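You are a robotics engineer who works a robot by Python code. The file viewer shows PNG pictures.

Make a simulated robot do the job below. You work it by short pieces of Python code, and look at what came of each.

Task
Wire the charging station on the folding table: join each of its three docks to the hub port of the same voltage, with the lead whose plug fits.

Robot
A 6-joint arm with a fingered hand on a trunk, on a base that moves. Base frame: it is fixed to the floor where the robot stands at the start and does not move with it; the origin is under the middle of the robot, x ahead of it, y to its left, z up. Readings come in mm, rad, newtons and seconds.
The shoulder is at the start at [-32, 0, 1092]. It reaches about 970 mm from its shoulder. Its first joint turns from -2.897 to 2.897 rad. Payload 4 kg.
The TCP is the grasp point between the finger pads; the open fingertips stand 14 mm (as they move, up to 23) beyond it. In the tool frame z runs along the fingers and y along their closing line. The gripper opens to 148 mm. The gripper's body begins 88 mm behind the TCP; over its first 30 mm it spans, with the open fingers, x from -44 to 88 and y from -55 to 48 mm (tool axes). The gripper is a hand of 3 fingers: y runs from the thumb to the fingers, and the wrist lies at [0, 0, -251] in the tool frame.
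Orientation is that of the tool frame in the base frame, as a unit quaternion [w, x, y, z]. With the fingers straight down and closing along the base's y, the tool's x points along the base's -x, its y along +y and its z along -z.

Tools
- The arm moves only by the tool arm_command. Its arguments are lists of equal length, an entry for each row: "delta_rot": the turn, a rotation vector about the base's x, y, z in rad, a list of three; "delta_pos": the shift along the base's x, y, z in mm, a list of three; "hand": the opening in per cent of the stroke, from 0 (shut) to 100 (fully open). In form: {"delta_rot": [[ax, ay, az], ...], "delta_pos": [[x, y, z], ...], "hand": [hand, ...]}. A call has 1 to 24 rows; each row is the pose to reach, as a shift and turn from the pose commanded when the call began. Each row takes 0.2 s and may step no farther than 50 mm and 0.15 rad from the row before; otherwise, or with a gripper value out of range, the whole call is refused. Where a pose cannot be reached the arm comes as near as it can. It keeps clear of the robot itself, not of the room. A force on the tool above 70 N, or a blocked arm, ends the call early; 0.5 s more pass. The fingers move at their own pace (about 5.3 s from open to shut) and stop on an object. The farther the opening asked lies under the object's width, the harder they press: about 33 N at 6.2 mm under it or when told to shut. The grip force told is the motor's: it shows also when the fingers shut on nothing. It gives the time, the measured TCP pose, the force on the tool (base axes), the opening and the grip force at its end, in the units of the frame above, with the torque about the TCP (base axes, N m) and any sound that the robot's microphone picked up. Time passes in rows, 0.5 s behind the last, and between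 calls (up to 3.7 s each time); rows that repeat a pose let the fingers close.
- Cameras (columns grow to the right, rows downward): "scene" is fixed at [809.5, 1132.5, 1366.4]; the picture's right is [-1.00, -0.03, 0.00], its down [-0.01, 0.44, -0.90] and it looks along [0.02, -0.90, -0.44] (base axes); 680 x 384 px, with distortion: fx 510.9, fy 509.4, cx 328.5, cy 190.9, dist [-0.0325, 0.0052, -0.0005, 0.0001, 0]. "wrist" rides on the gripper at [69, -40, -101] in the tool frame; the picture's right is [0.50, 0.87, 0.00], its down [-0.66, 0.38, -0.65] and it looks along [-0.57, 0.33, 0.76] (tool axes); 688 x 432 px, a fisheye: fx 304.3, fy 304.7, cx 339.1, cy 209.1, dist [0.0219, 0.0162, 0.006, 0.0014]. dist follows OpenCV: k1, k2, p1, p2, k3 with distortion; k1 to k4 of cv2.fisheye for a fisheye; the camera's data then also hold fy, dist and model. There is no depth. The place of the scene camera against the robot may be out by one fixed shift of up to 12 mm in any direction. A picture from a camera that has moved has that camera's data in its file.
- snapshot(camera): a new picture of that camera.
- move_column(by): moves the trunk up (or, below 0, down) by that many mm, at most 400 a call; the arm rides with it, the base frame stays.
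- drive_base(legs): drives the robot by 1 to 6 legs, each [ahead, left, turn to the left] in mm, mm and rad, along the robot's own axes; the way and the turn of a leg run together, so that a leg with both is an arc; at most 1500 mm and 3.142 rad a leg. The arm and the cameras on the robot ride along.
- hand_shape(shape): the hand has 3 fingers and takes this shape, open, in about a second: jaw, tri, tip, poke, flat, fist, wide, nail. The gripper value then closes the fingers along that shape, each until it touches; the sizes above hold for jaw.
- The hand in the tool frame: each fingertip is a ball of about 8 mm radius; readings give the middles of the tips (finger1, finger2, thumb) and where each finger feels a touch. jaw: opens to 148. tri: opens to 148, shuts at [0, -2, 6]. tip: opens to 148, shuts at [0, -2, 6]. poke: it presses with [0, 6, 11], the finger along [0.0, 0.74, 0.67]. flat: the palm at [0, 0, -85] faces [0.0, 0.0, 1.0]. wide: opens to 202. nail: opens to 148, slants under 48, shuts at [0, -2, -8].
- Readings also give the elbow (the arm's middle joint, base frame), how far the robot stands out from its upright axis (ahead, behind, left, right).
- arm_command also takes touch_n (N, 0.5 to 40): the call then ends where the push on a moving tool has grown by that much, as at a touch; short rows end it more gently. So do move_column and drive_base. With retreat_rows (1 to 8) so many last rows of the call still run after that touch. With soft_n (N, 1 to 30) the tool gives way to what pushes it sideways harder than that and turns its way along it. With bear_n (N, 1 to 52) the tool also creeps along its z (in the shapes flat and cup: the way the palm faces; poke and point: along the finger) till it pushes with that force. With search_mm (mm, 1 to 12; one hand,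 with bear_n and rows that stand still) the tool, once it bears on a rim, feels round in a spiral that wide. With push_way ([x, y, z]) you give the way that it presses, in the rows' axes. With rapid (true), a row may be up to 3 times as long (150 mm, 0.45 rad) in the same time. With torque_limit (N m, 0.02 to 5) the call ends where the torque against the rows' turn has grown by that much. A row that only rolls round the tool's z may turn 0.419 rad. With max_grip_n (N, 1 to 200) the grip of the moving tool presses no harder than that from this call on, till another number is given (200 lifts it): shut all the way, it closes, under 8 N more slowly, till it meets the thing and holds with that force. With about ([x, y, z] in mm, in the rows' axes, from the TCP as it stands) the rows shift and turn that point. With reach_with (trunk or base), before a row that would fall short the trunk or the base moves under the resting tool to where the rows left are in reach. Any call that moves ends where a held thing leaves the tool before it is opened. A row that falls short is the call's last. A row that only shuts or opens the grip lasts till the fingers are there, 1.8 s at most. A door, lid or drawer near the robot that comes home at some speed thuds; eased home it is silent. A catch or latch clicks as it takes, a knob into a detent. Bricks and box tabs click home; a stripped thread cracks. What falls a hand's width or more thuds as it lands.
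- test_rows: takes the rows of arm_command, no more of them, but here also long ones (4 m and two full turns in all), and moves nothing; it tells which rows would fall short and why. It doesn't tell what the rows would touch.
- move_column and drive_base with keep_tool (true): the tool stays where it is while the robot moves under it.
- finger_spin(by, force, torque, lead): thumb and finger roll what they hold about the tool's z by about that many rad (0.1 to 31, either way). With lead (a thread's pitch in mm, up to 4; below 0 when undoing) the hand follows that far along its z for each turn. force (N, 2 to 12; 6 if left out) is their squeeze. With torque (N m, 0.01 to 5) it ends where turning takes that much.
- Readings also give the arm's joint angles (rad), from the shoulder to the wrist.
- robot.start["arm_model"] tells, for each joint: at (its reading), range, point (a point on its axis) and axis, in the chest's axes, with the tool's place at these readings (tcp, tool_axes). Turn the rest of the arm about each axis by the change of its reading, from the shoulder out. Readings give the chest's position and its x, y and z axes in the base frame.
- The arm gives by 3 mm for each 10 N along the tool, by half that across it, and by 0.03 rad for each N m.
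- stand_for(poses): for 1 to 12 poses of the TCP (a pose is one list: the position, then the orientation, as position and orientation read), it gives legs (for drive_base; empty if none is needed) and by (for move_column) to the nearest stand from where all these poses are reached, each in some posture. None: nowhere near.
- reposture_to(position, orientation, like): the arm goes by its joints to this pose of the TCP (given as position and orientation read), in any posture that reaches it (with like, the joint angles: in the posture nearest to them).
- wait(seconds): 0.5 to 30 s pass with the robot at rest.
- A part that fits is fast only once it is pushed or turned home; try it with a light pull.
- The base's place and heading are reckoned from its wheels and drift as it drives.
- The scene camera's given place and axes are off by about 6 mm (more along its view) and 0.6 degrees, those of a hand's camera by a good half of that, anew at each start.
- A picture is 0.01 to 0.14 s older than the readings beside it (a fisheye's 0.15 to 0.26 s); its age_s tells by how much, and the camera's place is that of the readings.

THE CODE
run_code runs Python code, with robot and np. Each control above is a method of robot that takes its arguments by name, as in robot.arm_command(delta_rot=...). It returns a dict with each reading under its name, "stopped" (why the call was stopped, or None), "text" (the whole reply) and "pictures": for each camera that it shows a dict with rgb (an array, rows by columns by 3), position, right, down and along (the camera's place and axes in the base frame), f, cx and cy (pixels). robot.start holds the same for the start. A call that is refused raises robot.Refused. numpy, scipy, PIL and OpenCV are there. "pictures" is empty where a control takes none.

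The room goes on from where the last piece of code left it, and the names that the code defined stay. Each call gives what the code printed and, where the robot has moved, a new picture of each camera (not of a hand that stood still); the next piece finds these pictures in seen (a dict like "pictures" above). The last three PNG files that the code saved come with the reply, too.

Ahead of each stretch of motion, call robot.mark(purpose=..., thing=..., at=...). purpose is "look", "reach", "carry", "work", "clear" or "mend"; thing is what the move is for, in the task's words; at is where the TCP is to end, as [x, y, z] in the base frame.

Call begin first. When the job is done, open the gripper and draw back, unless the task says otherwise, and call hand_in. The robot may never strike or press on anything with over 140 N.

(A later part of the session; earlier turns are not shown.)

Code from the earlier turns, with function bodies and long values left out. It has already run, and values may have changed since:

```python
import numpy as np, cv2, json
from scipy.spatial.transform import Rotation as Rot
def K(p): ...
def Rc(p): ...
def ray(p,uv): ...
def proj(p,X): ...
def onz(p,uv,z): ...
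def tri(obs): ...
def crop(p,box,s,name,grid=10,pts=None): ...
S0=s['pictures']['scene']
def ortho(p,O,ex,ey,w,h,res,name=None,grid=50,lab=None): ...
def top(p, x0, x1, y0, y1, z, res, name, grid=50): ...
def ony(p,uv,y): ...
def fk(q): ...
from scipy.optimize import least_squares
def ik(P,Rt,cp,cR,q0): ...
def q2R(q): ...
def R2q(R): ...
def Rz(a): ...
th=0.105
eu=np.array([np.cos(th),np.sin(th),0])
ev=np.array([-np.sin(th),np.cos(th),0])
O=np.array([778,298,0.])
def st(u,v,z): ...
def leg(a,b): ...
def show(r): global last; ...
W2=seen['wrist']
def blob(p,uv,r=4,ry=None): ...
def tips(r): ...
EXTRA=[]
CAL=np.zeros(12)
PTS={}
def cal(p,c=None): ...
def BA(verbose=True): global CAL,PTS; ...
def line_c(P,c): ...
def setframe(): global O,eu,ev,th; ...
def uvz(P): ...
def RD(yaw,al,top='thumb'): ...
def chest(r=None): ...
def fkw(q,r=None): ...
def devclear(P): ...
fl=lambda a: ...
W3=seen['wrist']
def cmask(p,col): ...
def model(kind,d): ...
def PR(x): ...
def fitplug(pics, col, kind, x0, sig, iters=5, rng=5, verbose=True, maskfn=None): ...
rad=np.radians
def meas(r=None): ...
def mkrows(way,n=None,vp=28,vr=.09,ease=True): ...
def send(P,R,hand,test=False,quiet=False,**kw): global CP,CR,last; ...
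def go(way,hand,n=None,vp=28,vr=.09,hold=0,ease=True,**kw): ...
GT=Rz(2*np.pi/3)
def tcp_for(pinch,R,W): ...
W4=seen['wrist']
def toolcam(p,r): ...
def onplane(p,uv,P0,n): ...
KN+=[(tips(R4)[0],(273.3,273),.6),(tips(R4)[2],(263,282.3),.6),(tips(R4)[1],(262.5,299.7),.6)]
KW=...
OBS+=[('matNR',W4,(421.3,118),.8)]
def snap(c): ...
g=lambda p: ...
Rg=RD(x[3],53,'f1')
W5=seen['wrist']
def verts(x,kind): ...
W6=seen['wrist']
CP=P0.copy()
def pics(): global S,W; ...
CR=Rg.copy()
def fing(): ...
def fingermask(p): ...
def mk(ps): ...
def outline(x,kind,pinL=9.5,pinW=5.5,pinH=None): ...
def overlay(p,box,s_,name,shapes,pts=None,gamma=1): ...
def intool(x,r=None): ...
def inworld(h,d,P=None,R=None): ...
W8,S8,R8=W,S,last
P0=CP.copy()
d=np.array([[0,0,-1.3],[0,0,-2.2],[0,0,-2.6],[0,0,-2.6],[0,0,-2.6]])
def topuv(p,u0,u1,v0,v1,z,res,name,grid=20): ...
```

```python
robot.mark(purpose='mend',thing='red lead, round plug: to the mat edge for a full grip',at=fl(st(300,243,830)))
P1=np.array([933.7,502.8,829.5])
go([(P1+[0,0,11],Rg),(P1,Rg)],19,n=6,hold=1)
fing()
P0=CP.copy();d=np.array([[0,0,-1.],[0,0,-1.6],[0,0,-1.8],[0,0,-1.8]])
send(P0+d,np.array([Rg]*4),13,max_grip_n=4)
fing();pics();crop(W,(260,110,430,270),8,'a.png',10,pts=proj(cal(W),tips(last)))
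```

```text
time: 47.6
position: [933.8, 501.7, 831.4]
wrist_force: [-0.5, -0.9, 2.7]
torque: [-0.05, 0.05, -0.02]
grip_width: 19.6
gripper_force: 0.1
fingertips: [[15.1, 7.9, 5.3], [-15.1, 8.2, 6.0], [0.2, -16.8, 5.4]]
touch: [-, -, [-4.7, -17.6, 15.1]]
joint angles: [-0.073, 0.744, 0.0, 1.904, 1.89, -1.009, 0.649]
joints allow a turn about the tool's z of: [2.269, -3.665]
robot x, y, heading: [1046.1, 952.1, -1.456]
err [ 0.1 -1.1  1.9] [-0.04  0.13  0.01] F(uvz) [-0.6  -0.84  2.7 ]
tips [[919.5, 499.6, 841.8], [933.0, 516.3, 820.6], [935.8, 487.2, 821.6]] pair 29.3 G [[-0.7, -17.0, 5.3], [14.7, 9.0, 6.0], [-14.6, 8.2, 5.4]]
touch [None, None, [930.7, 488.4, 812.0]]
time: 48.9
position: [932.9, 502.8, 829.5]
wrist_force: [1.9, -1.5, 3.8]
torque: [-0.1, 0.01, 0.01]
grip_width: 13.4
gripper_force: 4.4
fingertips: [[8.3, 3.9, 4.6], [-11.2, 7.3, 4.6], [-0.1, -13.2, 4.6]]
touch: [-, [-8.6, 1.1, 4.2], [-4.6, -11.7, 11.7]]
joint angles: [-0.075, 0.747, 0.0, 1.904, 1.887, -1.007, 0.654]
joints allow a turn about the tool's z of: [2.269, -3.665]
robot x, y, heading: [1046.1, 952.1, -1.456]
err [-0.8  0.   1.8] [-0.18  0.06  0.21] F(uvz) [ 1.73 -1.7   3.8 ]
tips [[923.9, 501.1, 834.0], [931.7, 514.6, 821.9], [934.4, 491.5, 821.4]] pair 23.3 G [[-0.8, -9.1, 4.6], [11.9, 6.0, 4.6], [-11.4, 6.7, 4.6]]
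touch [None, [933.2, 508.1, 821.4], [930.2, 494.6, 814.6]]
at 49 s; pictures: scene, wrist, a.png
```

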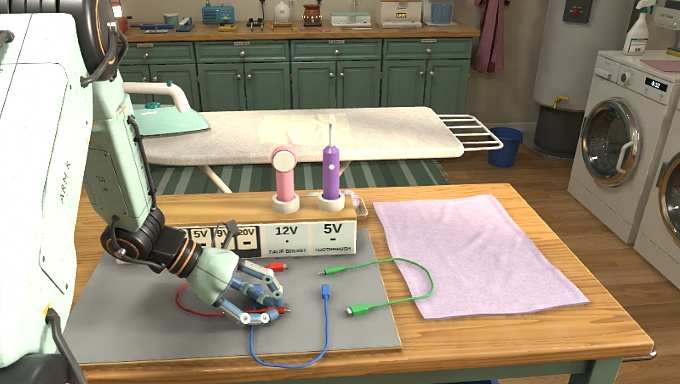

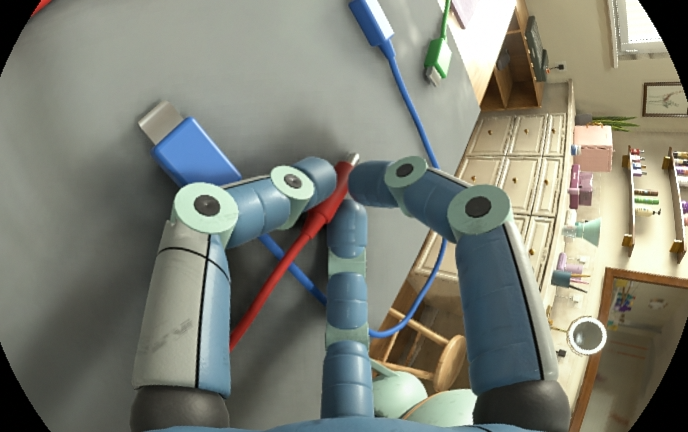

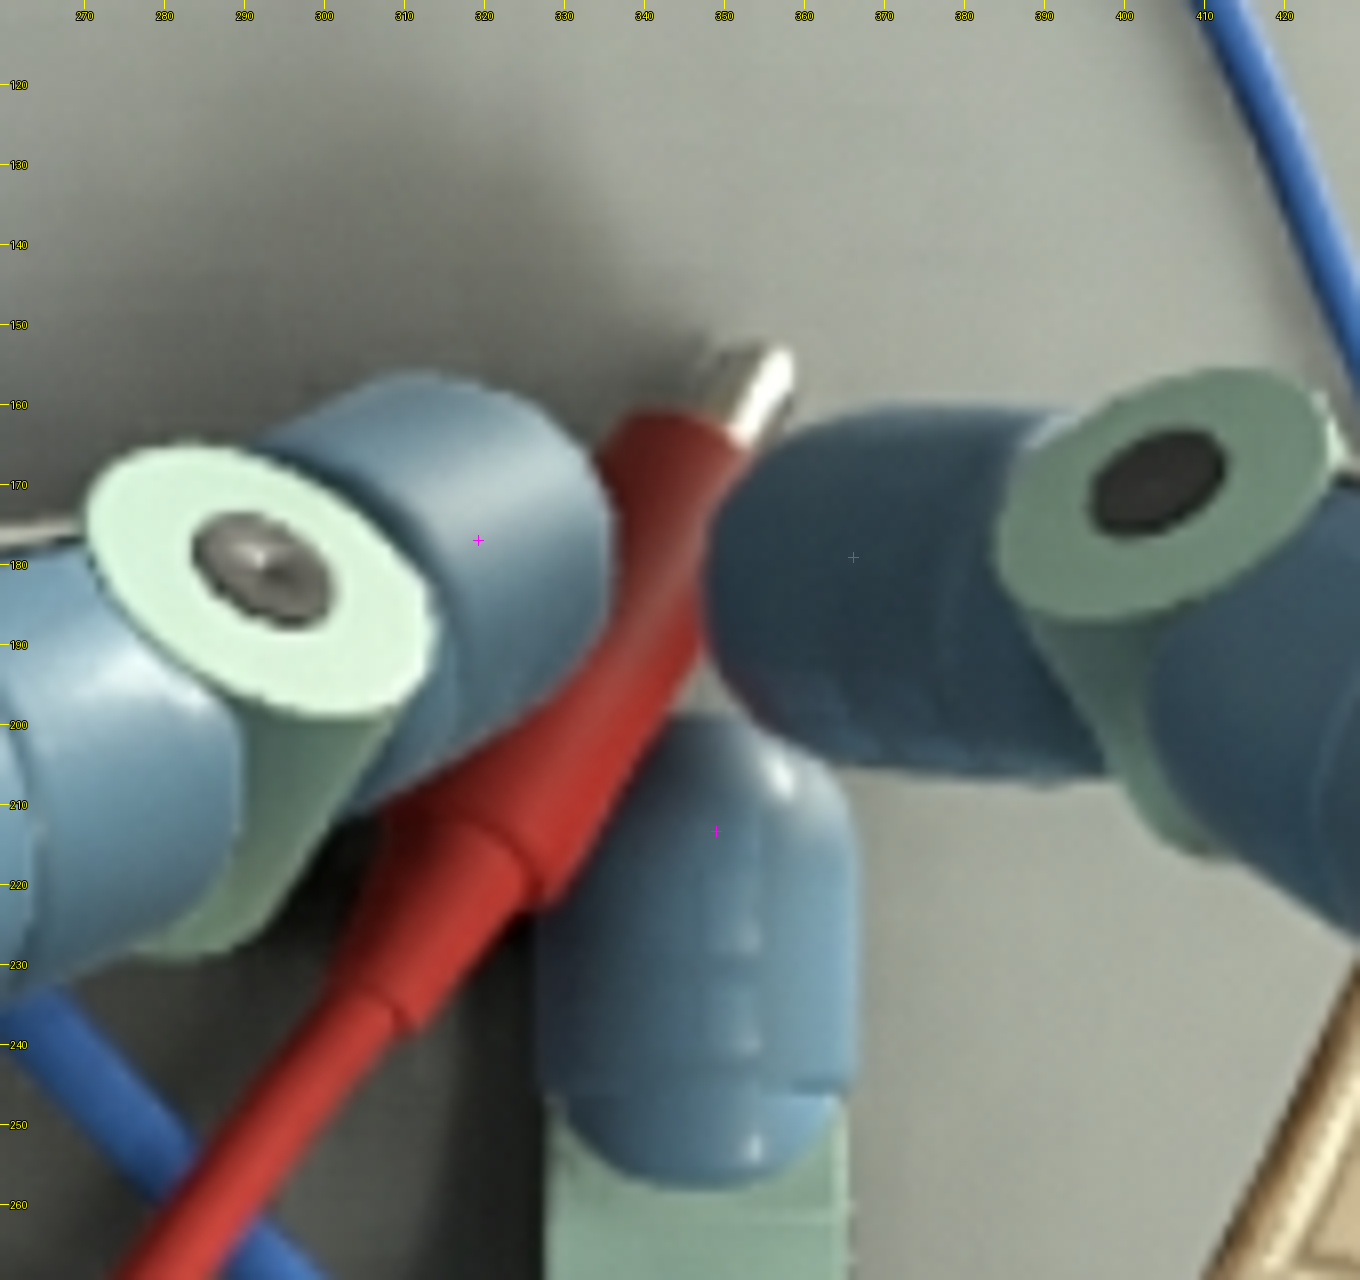

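```python
Re=RD(th+np.pi,53,'f1')
go([(CP+[3,3,14],Rg),(st(240,215,841),Re),(st(300,242,833),Re)],13,n=10)
fing();pics();crop(W,(260,110,430,270),8,'a.png',10,pts=proj(cal(W),tips(last)))
```

```text
time: 50.4
position: [990.6, 549.8, 840.5]
wrist_force: [-0.5, 0.4, 1.1]
torque: [0.02, 0.0, 0.02]
grip_width: 13.9
gripper_force: 0.0
fingertips: [[12.1, 6.9, 6.3], [-10.8, 7.7, 5.6], [-0.6, -14.9, 5.9]]
joint angles: [-0.222, 0.686, 0.0, 2.026, 1.962, -1.045, 0.747]
joints allow a turn about the tool's z of: [2.269, -3.665]
robot x, y, heading: [1046.1, 952.1, -1.456]
stopped in row 5: the held thing left the tool; the commanded pose is now the measured one
err [-77.98 -51.13   7.5 ] [-0.09  0.18 -0.12] F(uvz) [-0.45  0.45  1.1 ]
tips [[977.3, 548.3, 847.9], [988.1, 561.7, 832.7], [992.0, 537.3, 830.6]] pair 24.8 G [[-0.1, -13.9, 6.3], [12.1, 5.5, 5.6], [-12.6, 8.0, 5.9]]
at 50 s; pictures: scene, wrist, a.png
```

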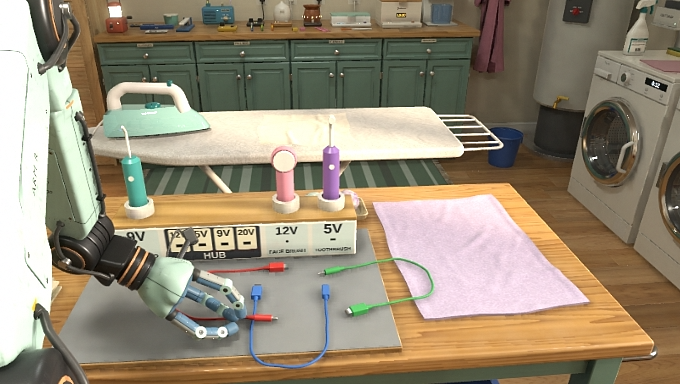

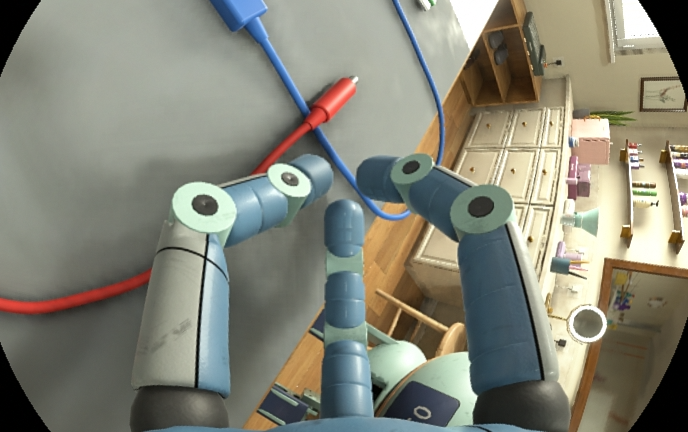

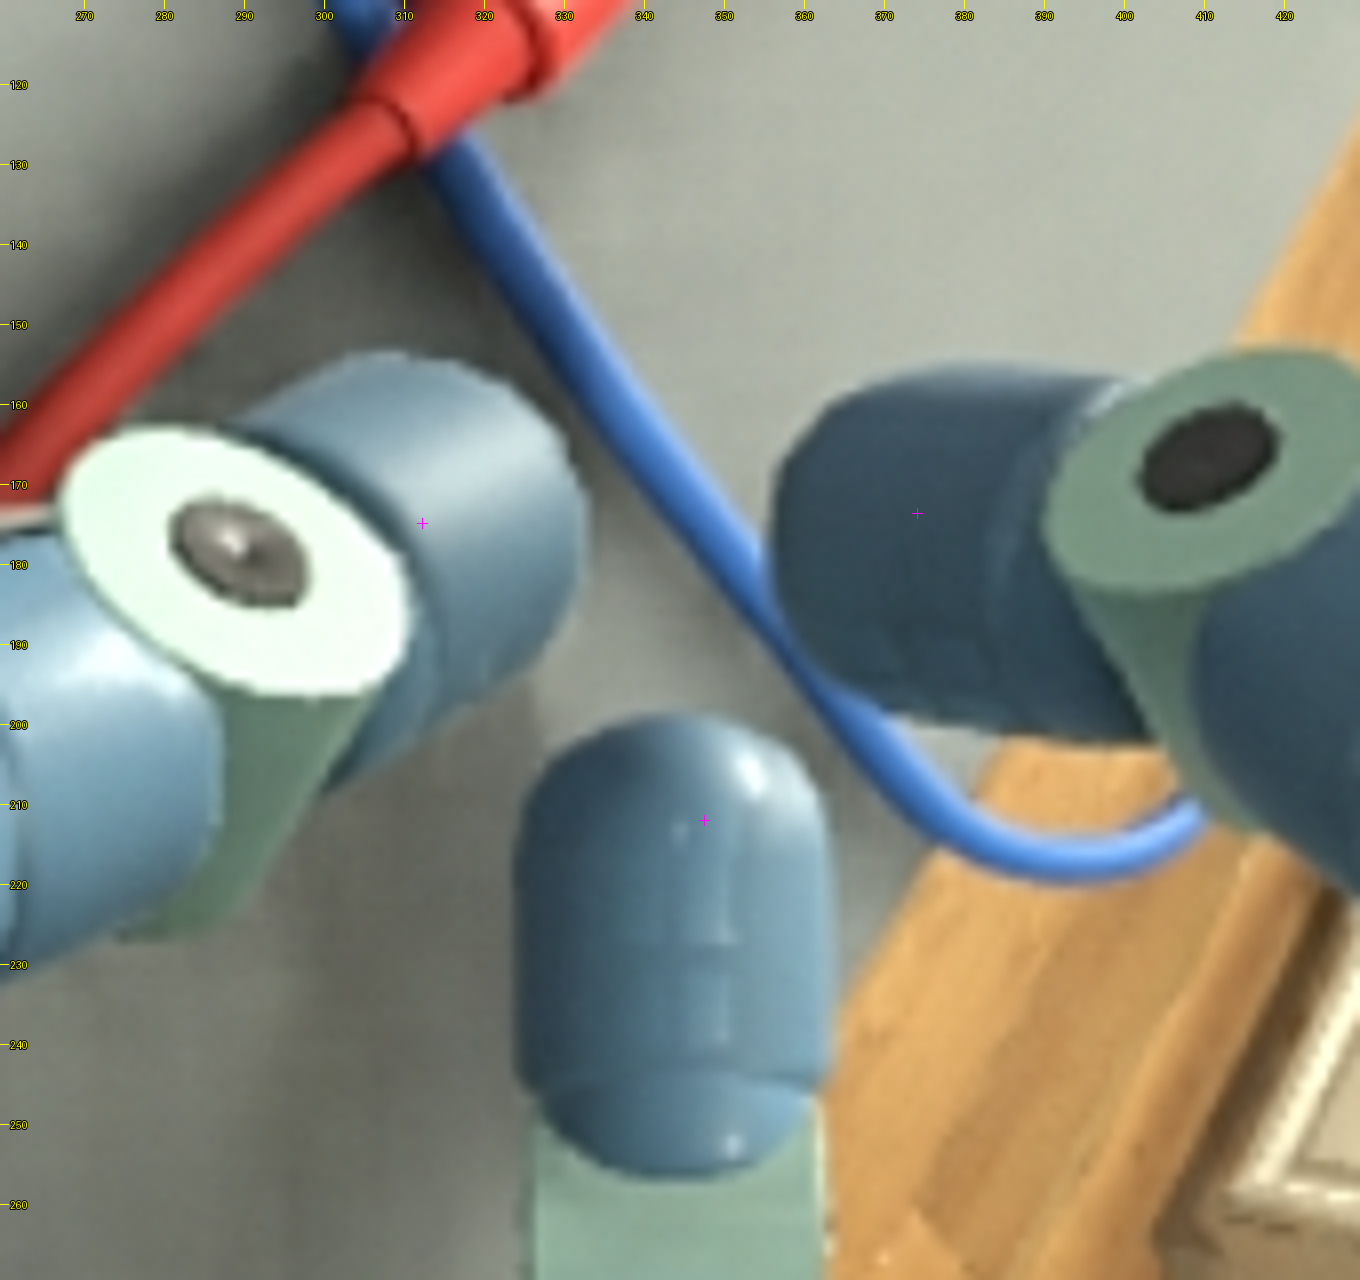

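```python
W9,S9,R9=W,S,last
X=onz(cal(S),(263,317.5),820);print(X)
xs=fitplug([S],'r','cyl',[*X,rad(180),0.03,0,26.4,10.6,10.6],[4,4,.2,.1,.01,.001,.3,.2,.2])
x=fitplug([W],'r','cyl',xs,[4,4,.2,.1,.05,.001,.3,.2,.2],rng=8)
x2=fitplug([W,S],'r','cyl',x,[4,4,3,.1,.1,.001,.3,.2,.2],rng=8)
xs0=fitplug([S8],'r','cyl',[928.7,500,819.3,rad(185),0.03,0,26.4,10.6,10.6],[4,4,.2,.1,.01,.001,.3,.2,.2])
overlay(W,(280,50,390,160),9,'a.png',outline(x,'cyl',8.5),gamma=.7);overlay(S,(225,295,295,340),12,'b.png',outline(xs,'cyl',8.5),gamma=.7)
topuv(W,0,400,100,300,814,.3,'c.png');print(uvz(xs[:3]),uvz(x[:3]))
```

```text
[947.5  522.37 820.  ]
r cyl [948.29 521.28 820.  ] ypr [180.35   1.71  -0.  ] dims [26.4  10.47 10.6 ] n [22] rms 0.31 sd [1.09 0.39 0.2 ] [2.39 0.57 0.06]
r cyl [951.95 521.87 820.01] ypr [182.18   5.42  -0.  ] dims [26.42 10.56 10.6 ] n [67] rms 0.35 sd [0.26 0.07 0.2 ] [0.52 1.23 0.06]
r cyl [952.37 521.72 820.49] ypr [182.18   5.52  -0.  ] dims [26.43 10.51 10.6 ] n [67, 23] rms 0.61 sd [0.28 0.08 0.23] [0.45 1.03 0.06]
r cyl [928.72 499.8  819.3 ] ypr [184.75   1.72  -0.  ] dims [26.4  10.54 10.6 ] n [22] rms 0.14 sd [1.06 0.4  0.2 ] [2.41 0.57 0.06]
[171.76 175.93 820.  ] [175.45 176.11 820.01]
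at 50 s; pictures: a.png, b.png, c.png
```

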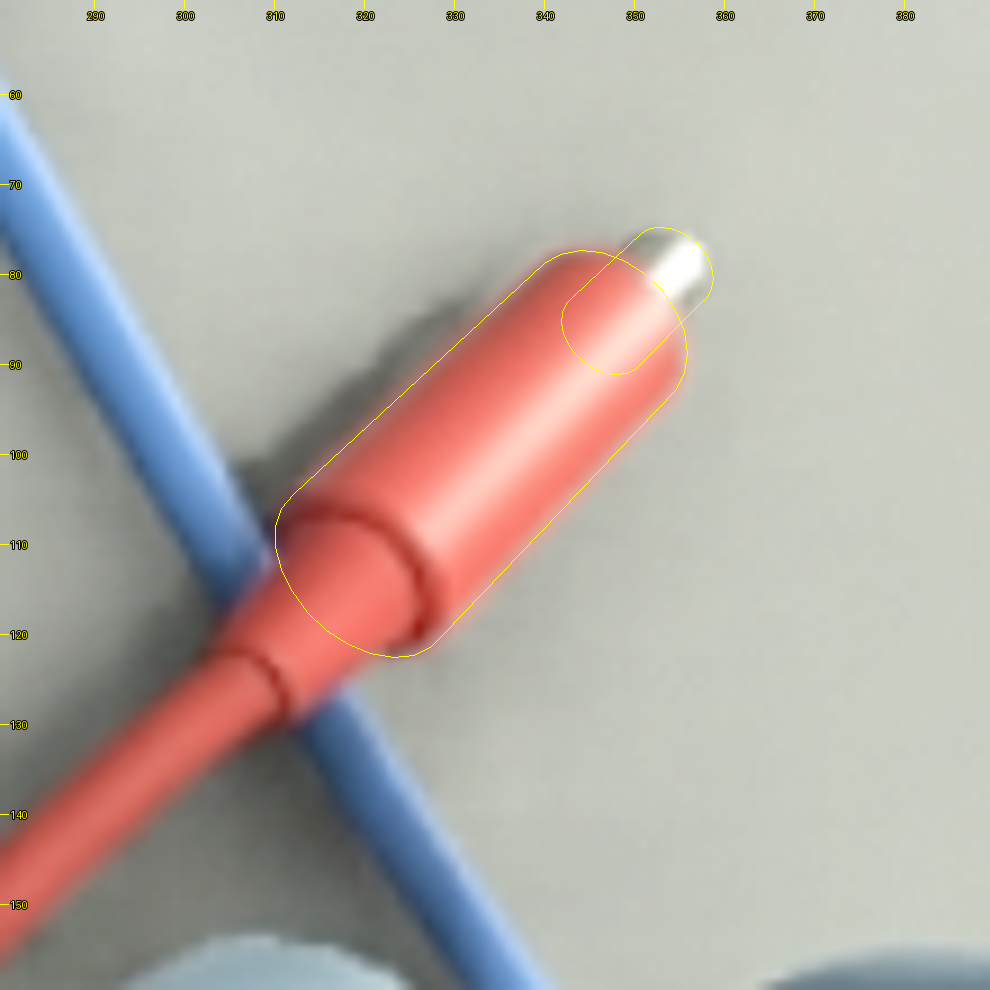

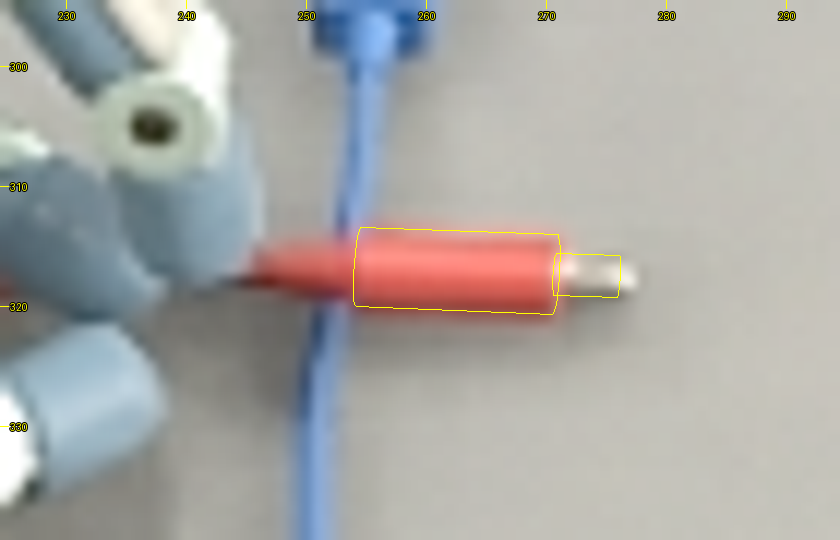

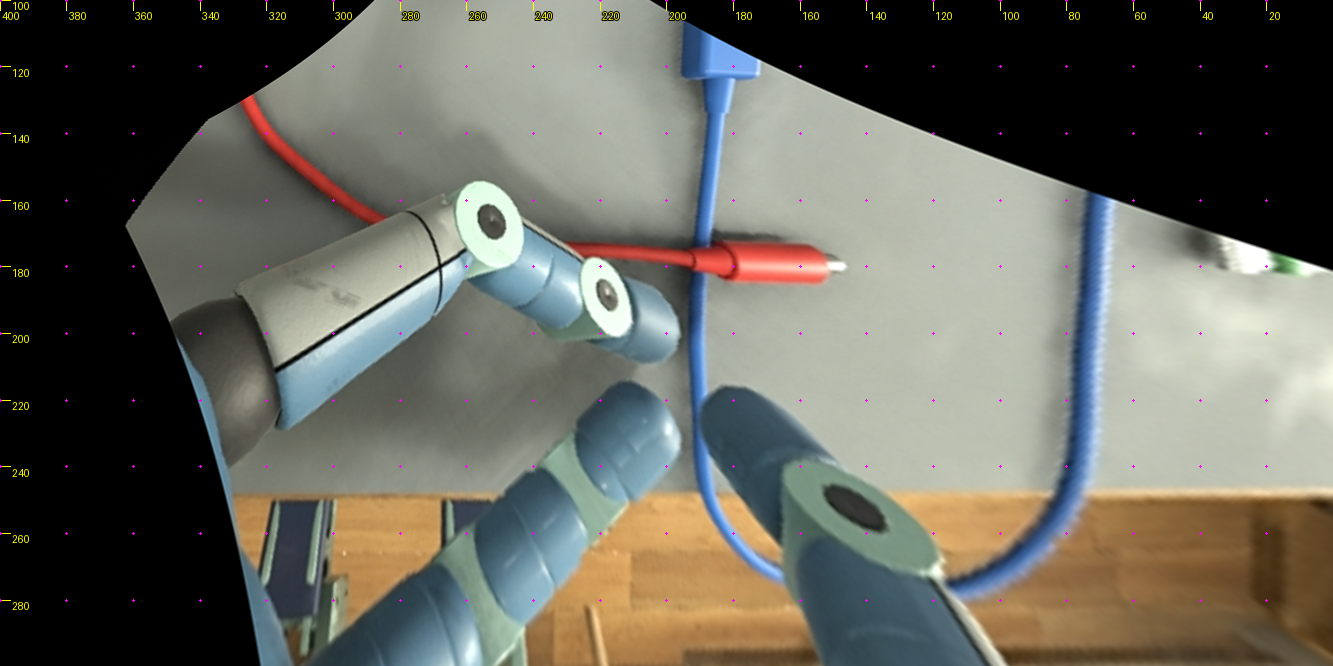

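```python
from scipy.ndimage import label
def ccent(p,col,uv,thr=22):
    m=cv2.GaussianBlur(cmask(p,col).astype(np.float32),(0,0),.6)>thr
    return m
def BA2(verbose=True,sgp=.8):
    global CAL,PTS,DP
    names=sorted({o[0] for o in OBS});pics_={id(o[1]):o[1] for o in OBS};wid=[i for i,p in pics_.items() if p['model']=='fisheye']
    n=len(names);x0=np.r_[CAL,np.concatenate([PTS[k] if k in PTS else tri([(cal(o[1]),o[2]) for o in OBS if o[0]==k])[0] for k in names]),np.zeros(6*len(wid))]
    def f(x):
        c=x[:12];P={k:x[12+3*i:15+3*i] for i,k in enumerate(names)};cp={i:cal(p,c) for i,p in pics_.items()};D=x[12+3*n:].reshape(-1,6)
        for i,d in zip(wid,D):
            cp[i]['position']=cp[i]['position']+d[:3];R=Rot.from_rotvec(d[3:]*1e-3).as_matrix()
            for k in('right','down','along'): cp[i][k]=R@cp[i][k]
        r=[(proj(cp[id(p)],P[k])[0]-uv)/sg for k,p,uv,sg in OBS]
        cs=cal(S0,c);r+=[(proj(cs,X)[0]-uv)/sg for X,uv,sg in KN]
        r.append(c/np.array([50,50,8,.01,.01,.04,2.5,2.5,3.5,.006,.006,.006]));r.append((D/[sgp,sgp,sgp,1.5,1.5,1.5]).ravel())
        for e in EXTRA: r.append(np.atleast_1d(e(P,c)))
        return np.concatenate(r)
    r=least_squares(f,x0,x_scale=np.r_[1,1,1,.002,.002,.002,1,1,1,.002,.002,.002,np.ones(len(x0)-12)],loss='soft_l1',max_nfev=40)
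    CAL=r.x[:12];PTS={k:r.x[12+3*i:15+3*i] for i,k in enumerate(names)};DP=r.x[12+3*n:].reshape(-1,6)
    sd=np.sqrt(np.diag(np.linalg.inv(r.jac.T@r.jac)))
    print('cal',CAL[:3],CAL[3:6]*1e3,CAL[6:9],CAL[9:]*1e3,'sd',sd[6:9],sd[9:12]*1e3,'rms',np.sqrt((r.fun**2).mean()))
    if verbose:
        for i,k in enumerate(names): print(k,PTS[k],sd[12+3*i:15+3*i])
        print(DP)
    print('big',[(OBS[i][0],i,r.fun[2*i:2*i+2]*OBS[i][3]) for i in range(len(OBS)) if np.abs(r.fun[2*i:2*i+2]).max()>2.5])
    return r
crop(W5,(320,0,480,130),8,'a.png');crop(W6,(330,0,490,130),8,'b.png');crop(W4,(60,0,200,60),8,'c.png')
```

```text
at 50 s; pictures: a.png, b.png, c.png
```

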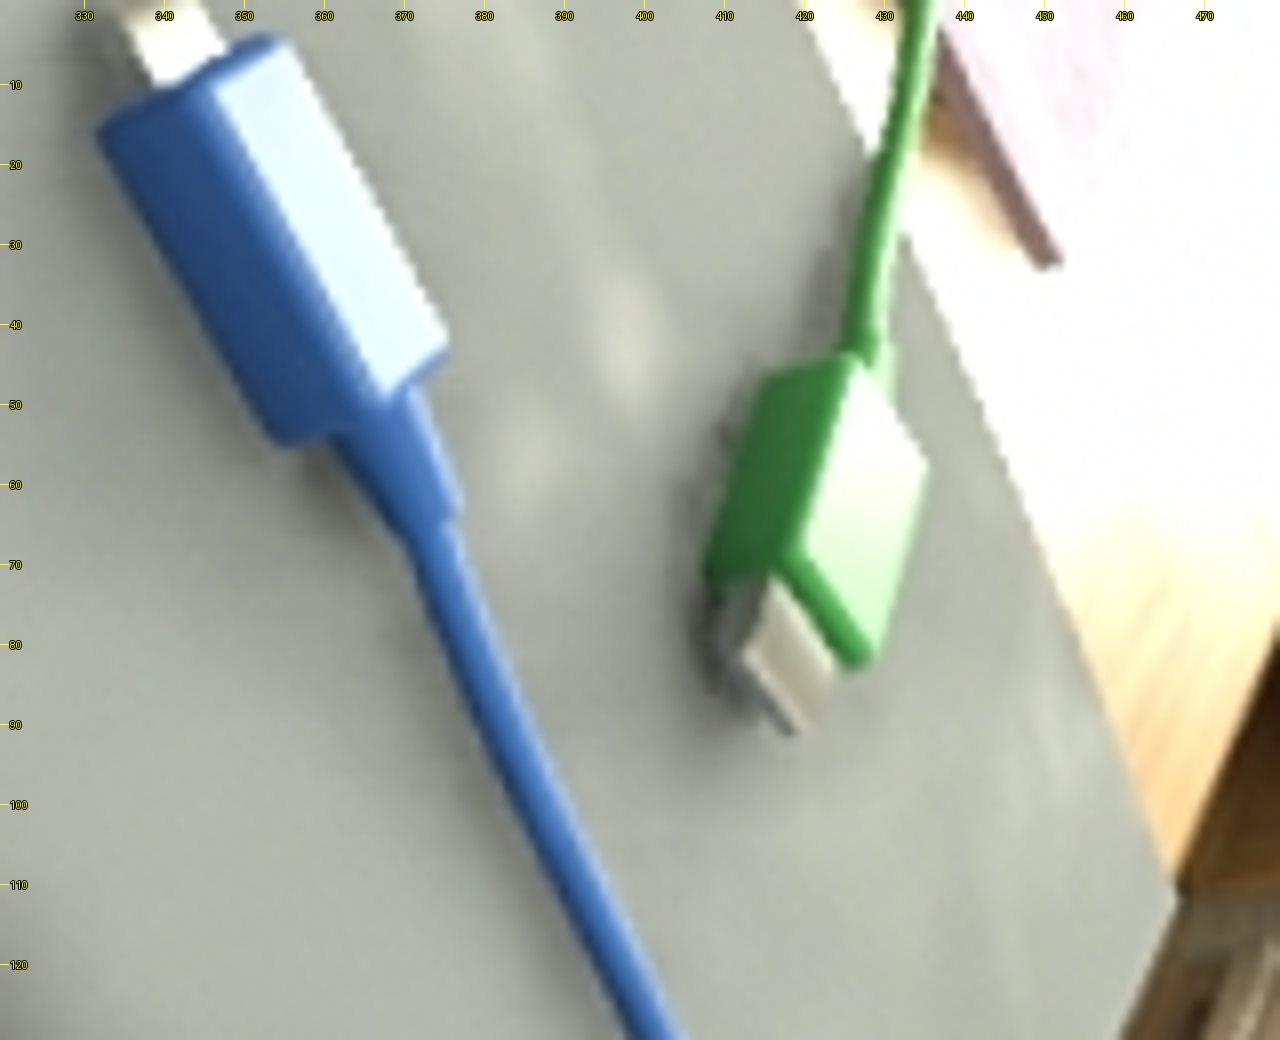

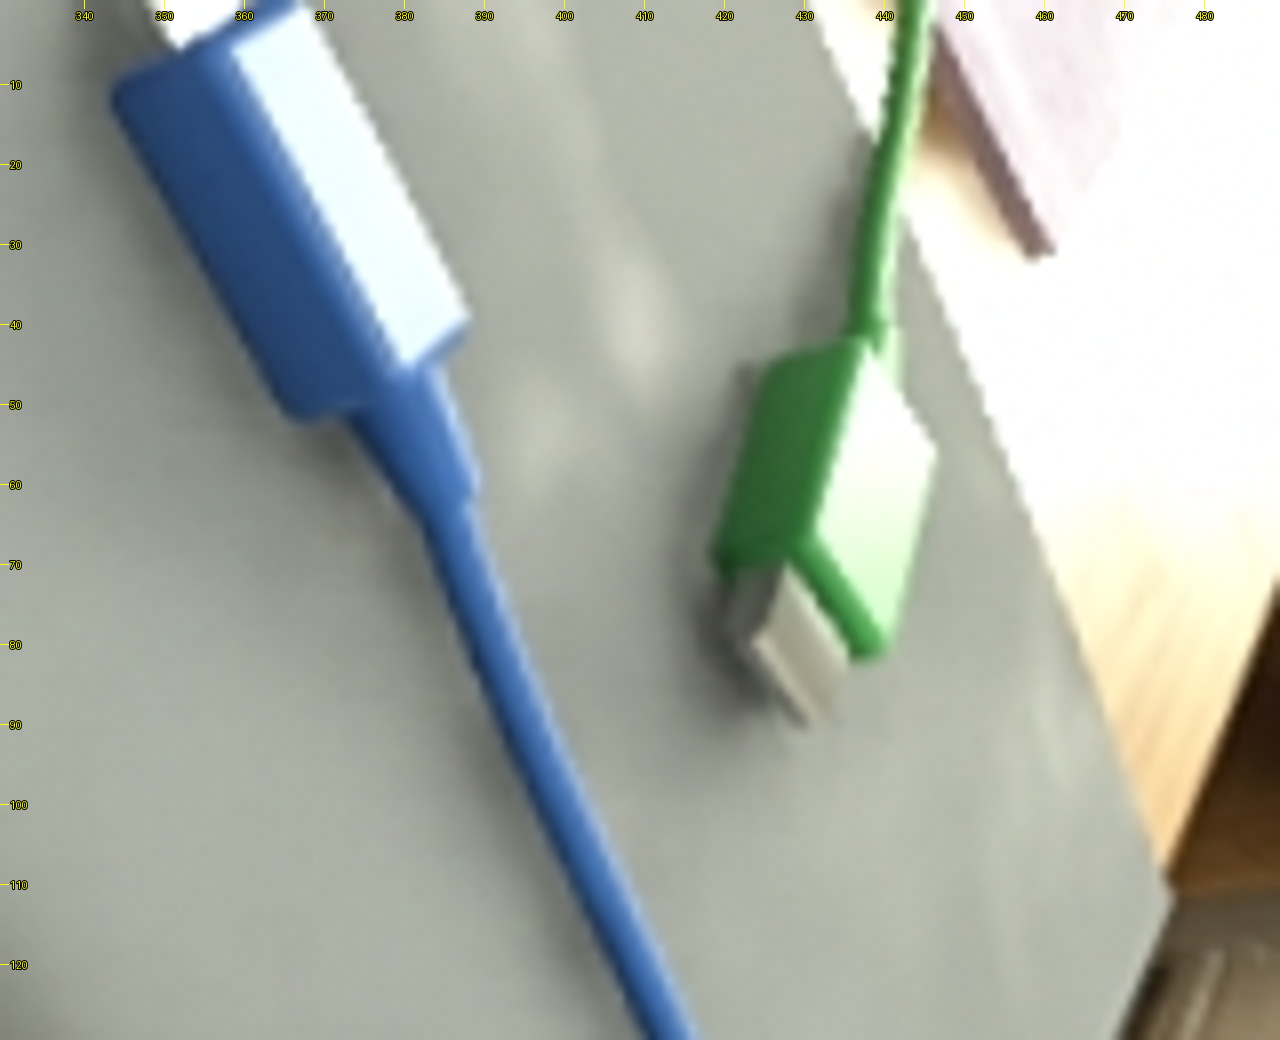

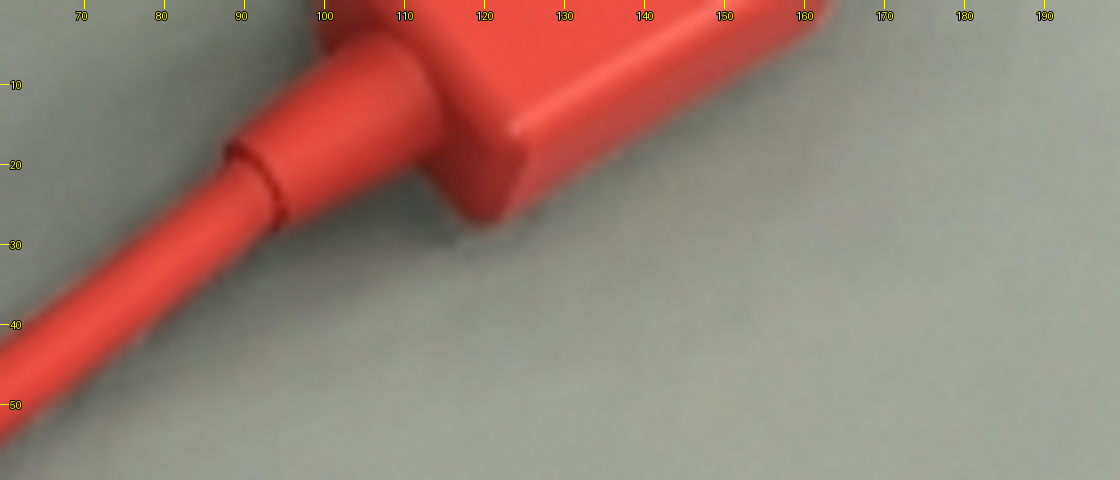

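```python
OBS[:]=[o for o in OBS if not(o[1] is W4 and o[0] in('cbC','cgA'))]
OBS+=[('cbC',W4,(314.9,46.9),.5),('cbC',W5,(353.8,29.2),.5),('cbC',W6,(365.7,25.3),.6),('cgA',W4,(376.2,75.3),.5),('cgA',W5,(421.5,64.6),.5),('cgA',W6,(432.5,62.8),.5),
('matNR',W5,(466.7,112),.7),('matNR',W6,(476,112),.7),('crB',W5,(315.2,185),.8),('crB',W6,(325.7,187),.8),('redBtip',W5,(335.3,155),1),('redBtip',W6,(347.5,155),1),
('crB9',W9,proj(cal(W9),x[:3])[0],.5),('crB9',S0,proj(cal(S9),xs[:3])[0],.4)]
EXTRA.append(lambda P,c:np.array([(P[k][2]-P['cbA'][2])/.5 for k in('crA','cgA','cbC')]+[(P['matNR'][2]+5-P['cbA'][2])/.7,(P['crB'][2]-.5-P['cbA'][2])/.7]))
r=BA2();setframe();print(th,O)
print([ (proj(cal(p),X)[0]-uv).round(1) for p,X,uv,s_ in KW]);print([(proj(cal(S0),X)[0]-uv).round(1) for X,uv,s_ in KN])
```

```text
cal [ 8.27 31.54 -0.73] [ 3.22 -0.93 10.72] [-2.08 -1.7   6.03] [1.02 0.84 3.77] sd [0.6  0.65 0.85] [3.15 3.22 4.02] rms 0.6118972957525605
botL [1247.78  380.74  818.49] [3.37 4.11 3.94]
botR [799.38 327.01 818.87] [1.83 2.2  2.2 ]
cbA [969.91 457.43 818.3 ] [0.73 0.84 0.83]
cbC [851.21 448.76 818.34] [0.85 0.73 0.84]
cgA [794.77 495.24 818.17] [0.92 0.81 0.83]
crA [945.48 379.38 818.57] [0.94 1.09 0.99]
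crB [928.27 499.67 818.79] [0.62 0.64 0.84]
crB9 [949.4  521.79 818.45] [0.9  0.99 1.16]
d12 [928.4  343.34 853.43] [0.92 1.08 1.02]
d5 [842.04 333.07 853.37] [1.02 1.21 1.02]
d9 [1203.09  375.95  853.46] [1.31 1.85 1.2 ]
grBtip [867.59 396.74 817.34] [1.3  1.4  1.82]
h12 [1127.17  366.94  853.49] [1.1  1.54 1.21]
h20 [1003.11  352.15  853.36] [0.94 1.17 1.14]
h5 [1085.69  361.99  853.56] [1.02 1.39 1.17]
h9 [1044.74  357.19  853.17] [0.96 1.26 1.15]
matNR [732.27 570.6  812.96] [1.39 1.24 1.  ]
redBtip [906.3  497.77 816.61] [0.87 0.73 1.09]
topL [1247.51  380.09  894.34] [3.42 4.04 3.41]
woodTR [798.05 325.39 898.42] [2.05 2.28 1.96]
[[ 0.8   0.55 -0.11  0.71 -1.33 -0.09]
 [ 0.82  1.02 -1.7   1.87 -0.93  0.48]
 [-0.3  -0.32  0.26  0.01  0.43  0.52]
 [-0.31 -0.69  0.73 -0.19  0.67 -0.23]
 [-0.05 -0.05 -0.08 -0.14 -0.46 -0.25]
 [-0.71 -0.5   0.42 -0.12  0.35  0.22]]
big []
0.11823254697196005 [799.34 327.99   0.  ]
[array([-2.8, -0.1]), array([-0.5,  2. ]), array([-0.2, -4. ]), array([1.2, 3.2]), array([0.6, 4.9]), array([ 0.5, -0.9])]
[array([-0.2,  0.3]), array([ 0.3, -0.3]), array([ 0.2, -0.4]), array([1.2, 0.5]), array([1.2, 0.2]), array([-0.4,  0.2]), array([-0.2, -0. ]), array([-0.3, -1.4])]
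at 50 s; pictures: none, as the robot has not moved
```

```python
for p,uv in((W9,(385,201.5)),(W9,(364,233)),(W6,(476,112))): print(uvz(onz(cal(p),uv,813.3)))
Rg=RD(rad(182),50,'f1');a=np.array([np.cos(rad(182)),np.sin(rad(182)),0])
def tcpG(pinch,R,y=7,z=5.5): return np.array(pinch)-R@GT@np.array([0,y,z])
pin=np.array([949.4,521.8,820.3])-3*a
P1=tcpG(pin,Rg);print(P1)
go([(CP+[-8,-6,10],Rg),(P1+[0,0,19],Rg),(P1+[0,0,1.5],Rg)],21,n=10,hold=1)
fing();pics();crop(W,(260,110,430,270),8,'a.png',10,pts=proj(cal(W),tips(last)))
```

```text
[177.54 246.97 813.3 ]
[203.18 245.44 813.3 ]
[-39.54 248.95 813.3 ]
[952.11 521.89 829.2 ]
time: 53.1
position: [953.1, 521.4, 832.0]
wrist_force: [-0.2, -0.4, 2.4]
torque: [-0.04, 0.0, -0.02]
grip_width: 22.1
gripper_force: 0.0
fingertips: [[16.3, 9.2, 5.5], [-15.4, 9.0, 6.0], [-0.2, -17.6, 4.0]]
touch: [-, -, [-5.2, -20.3, 15.4]]
joint angles: [-0.101, 0.709, 0.0, 1.932, 1.986, -0.99, 0.649]
joints allow a turn about the tool's z of: [2.269, -3.665]
robot x, y, heading: [1046.1, 952.1, -1.456]
err [ 0.99 -0.49  1.3 ] [-0.29 -0.    0.29] F(uvz) [-0.25 -0.37  2.4 ]
tips [[936.9, 520.6, 842.8], [953.6, 536.9, 821.3], [956.4, 506.3, 822.6]] pair 30.7 G [[-0.2, -18.7, 5.5], [15.5, 8.8, 6.0], [-15.1, 9.0, 4.0]]
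touch [None, None, [951.3, 506.2, 811.0]]
at 53 s; pictures: scene, wrist, a.png
```

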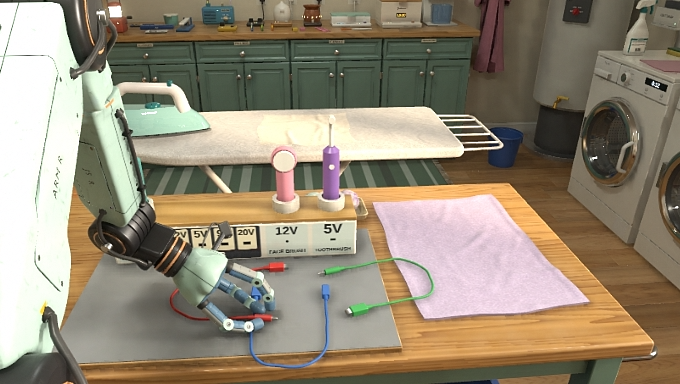

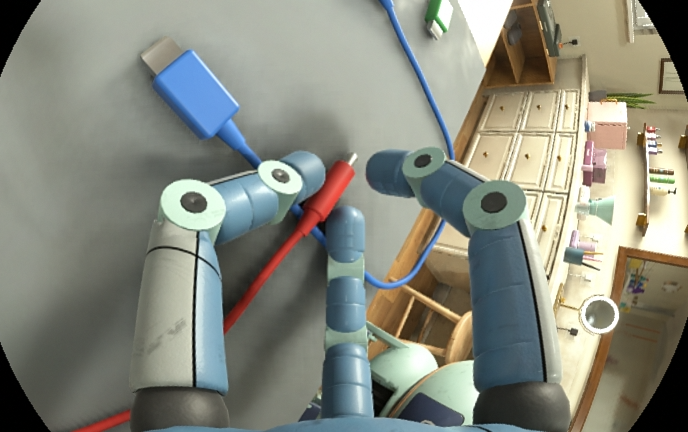

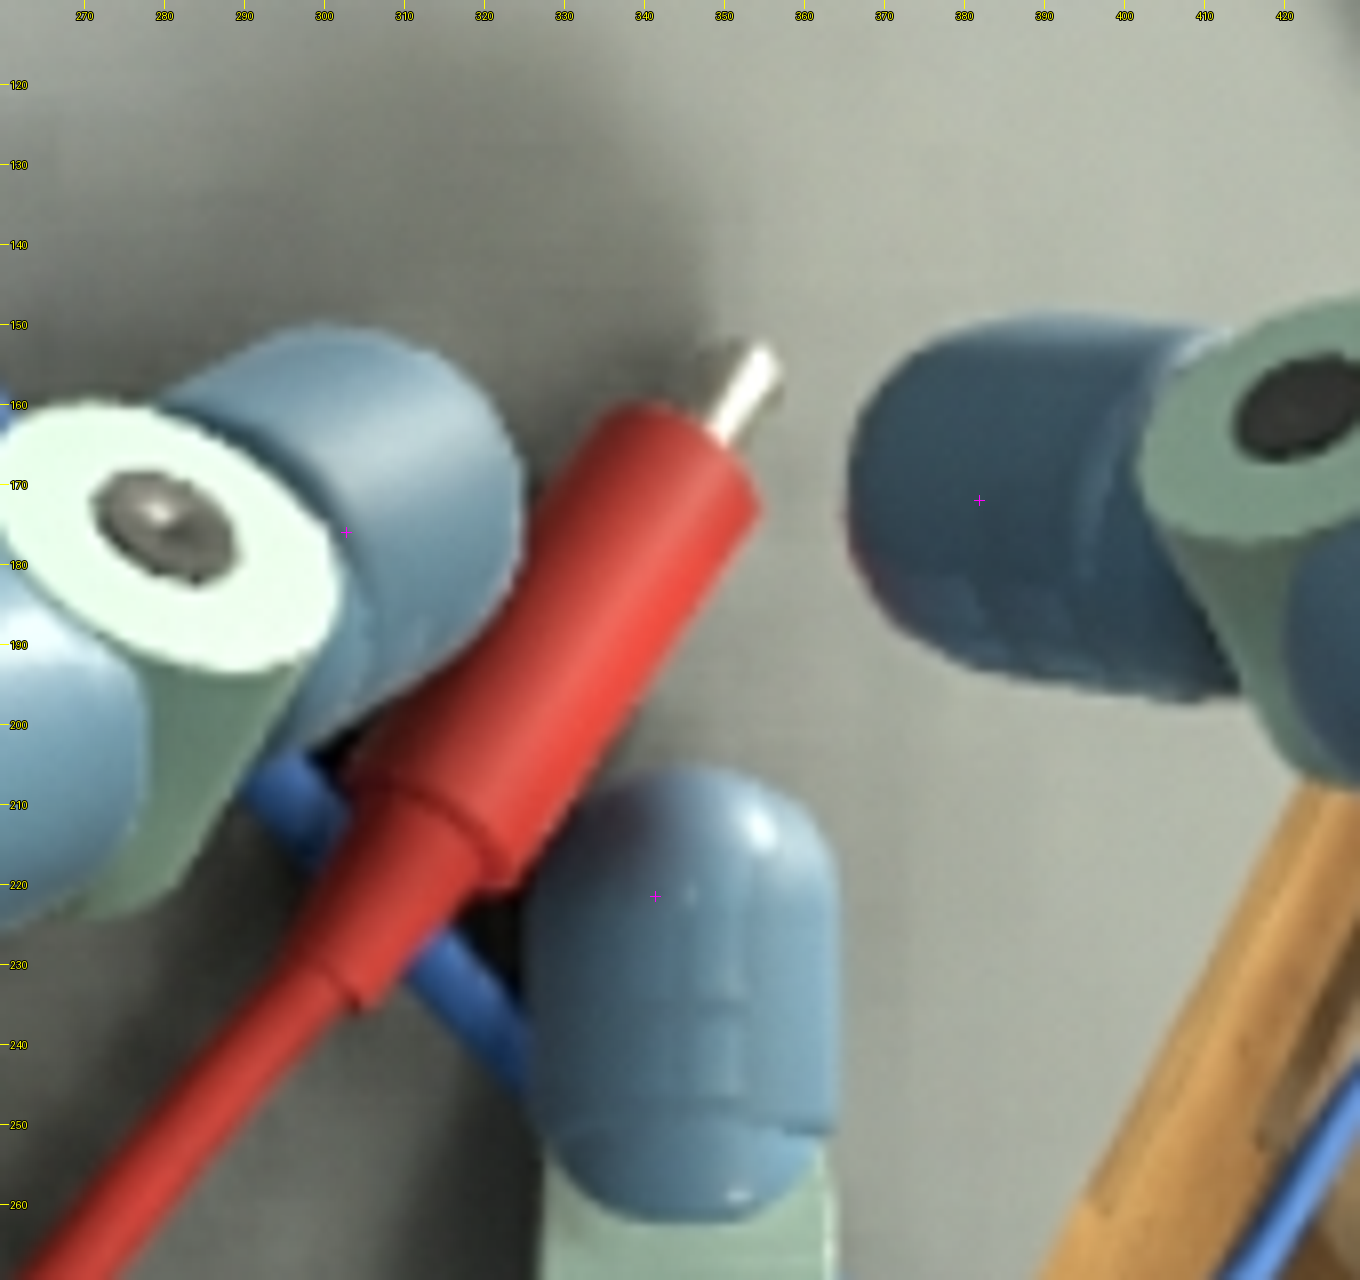

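```python
Re=RD(th+np.pi-.02,52,'f1');u0,v0,z0=uvz(CP);print(u0,v0,z0)
P,R=mkrows([(st(u0-12,239,z0+.3),Re)],n=9)
P=np.vstack([CP,CP,CP,P]);R=np.concatenate([[CR]*3,R])
send(P,R,4,max_grip_n=4)
fing();pics();crop(W,(260,110,430,270),8,'a.png',10,pts=proj(cal(W),tips(last)));crop(S,(190,300,310,384),10,'b.png',10)
```

```text
174.57990725461212 174.5264568047824 830.6976429551088
time: 56.4
position: [933.6, 583.6, 834.8]
wrist_force: [1.4, -2.1, 3.8]
torque: [-0.06, -0.02, 0.03]
grip_width: 6.2
gripper_force: 4.1
fingertips: [[7.3, 3.7, 4.2], [-6.9, 4.2, 4.5], [-0.3, -9.6, 6.2]]
touch: [-, -, [-3.5, -8.2, 9.9]]
joint angles: [-0.105, 0.651, 0.0, 2.182, 1.803, -0.951, 0.864]
joints allow a turn about the tool's z of: [2.094, -3.84]
robot x, y, heading: [1046.1, 952.1, -1.456]
err [ 1.01 -0.9   3.8 ] [-0.07  0.07 -0.22] F(uvz) [ 1.14 -2.25  3.8 ]
tips [[925.3, 582.4, 838.7], [931.8, 590.5, 829.0], [932.6, 575.3, 827.0]] pair 15.4 G [[-0.4, -8.2, 4.2], [7.1, 3.9, 4.5], [-8.2, 5.1, 6.2]]
touch [None, None, [930.7, 577.9, 823.1]]
at 56 s; pictures: scene, wrist, a.png, b.png
```

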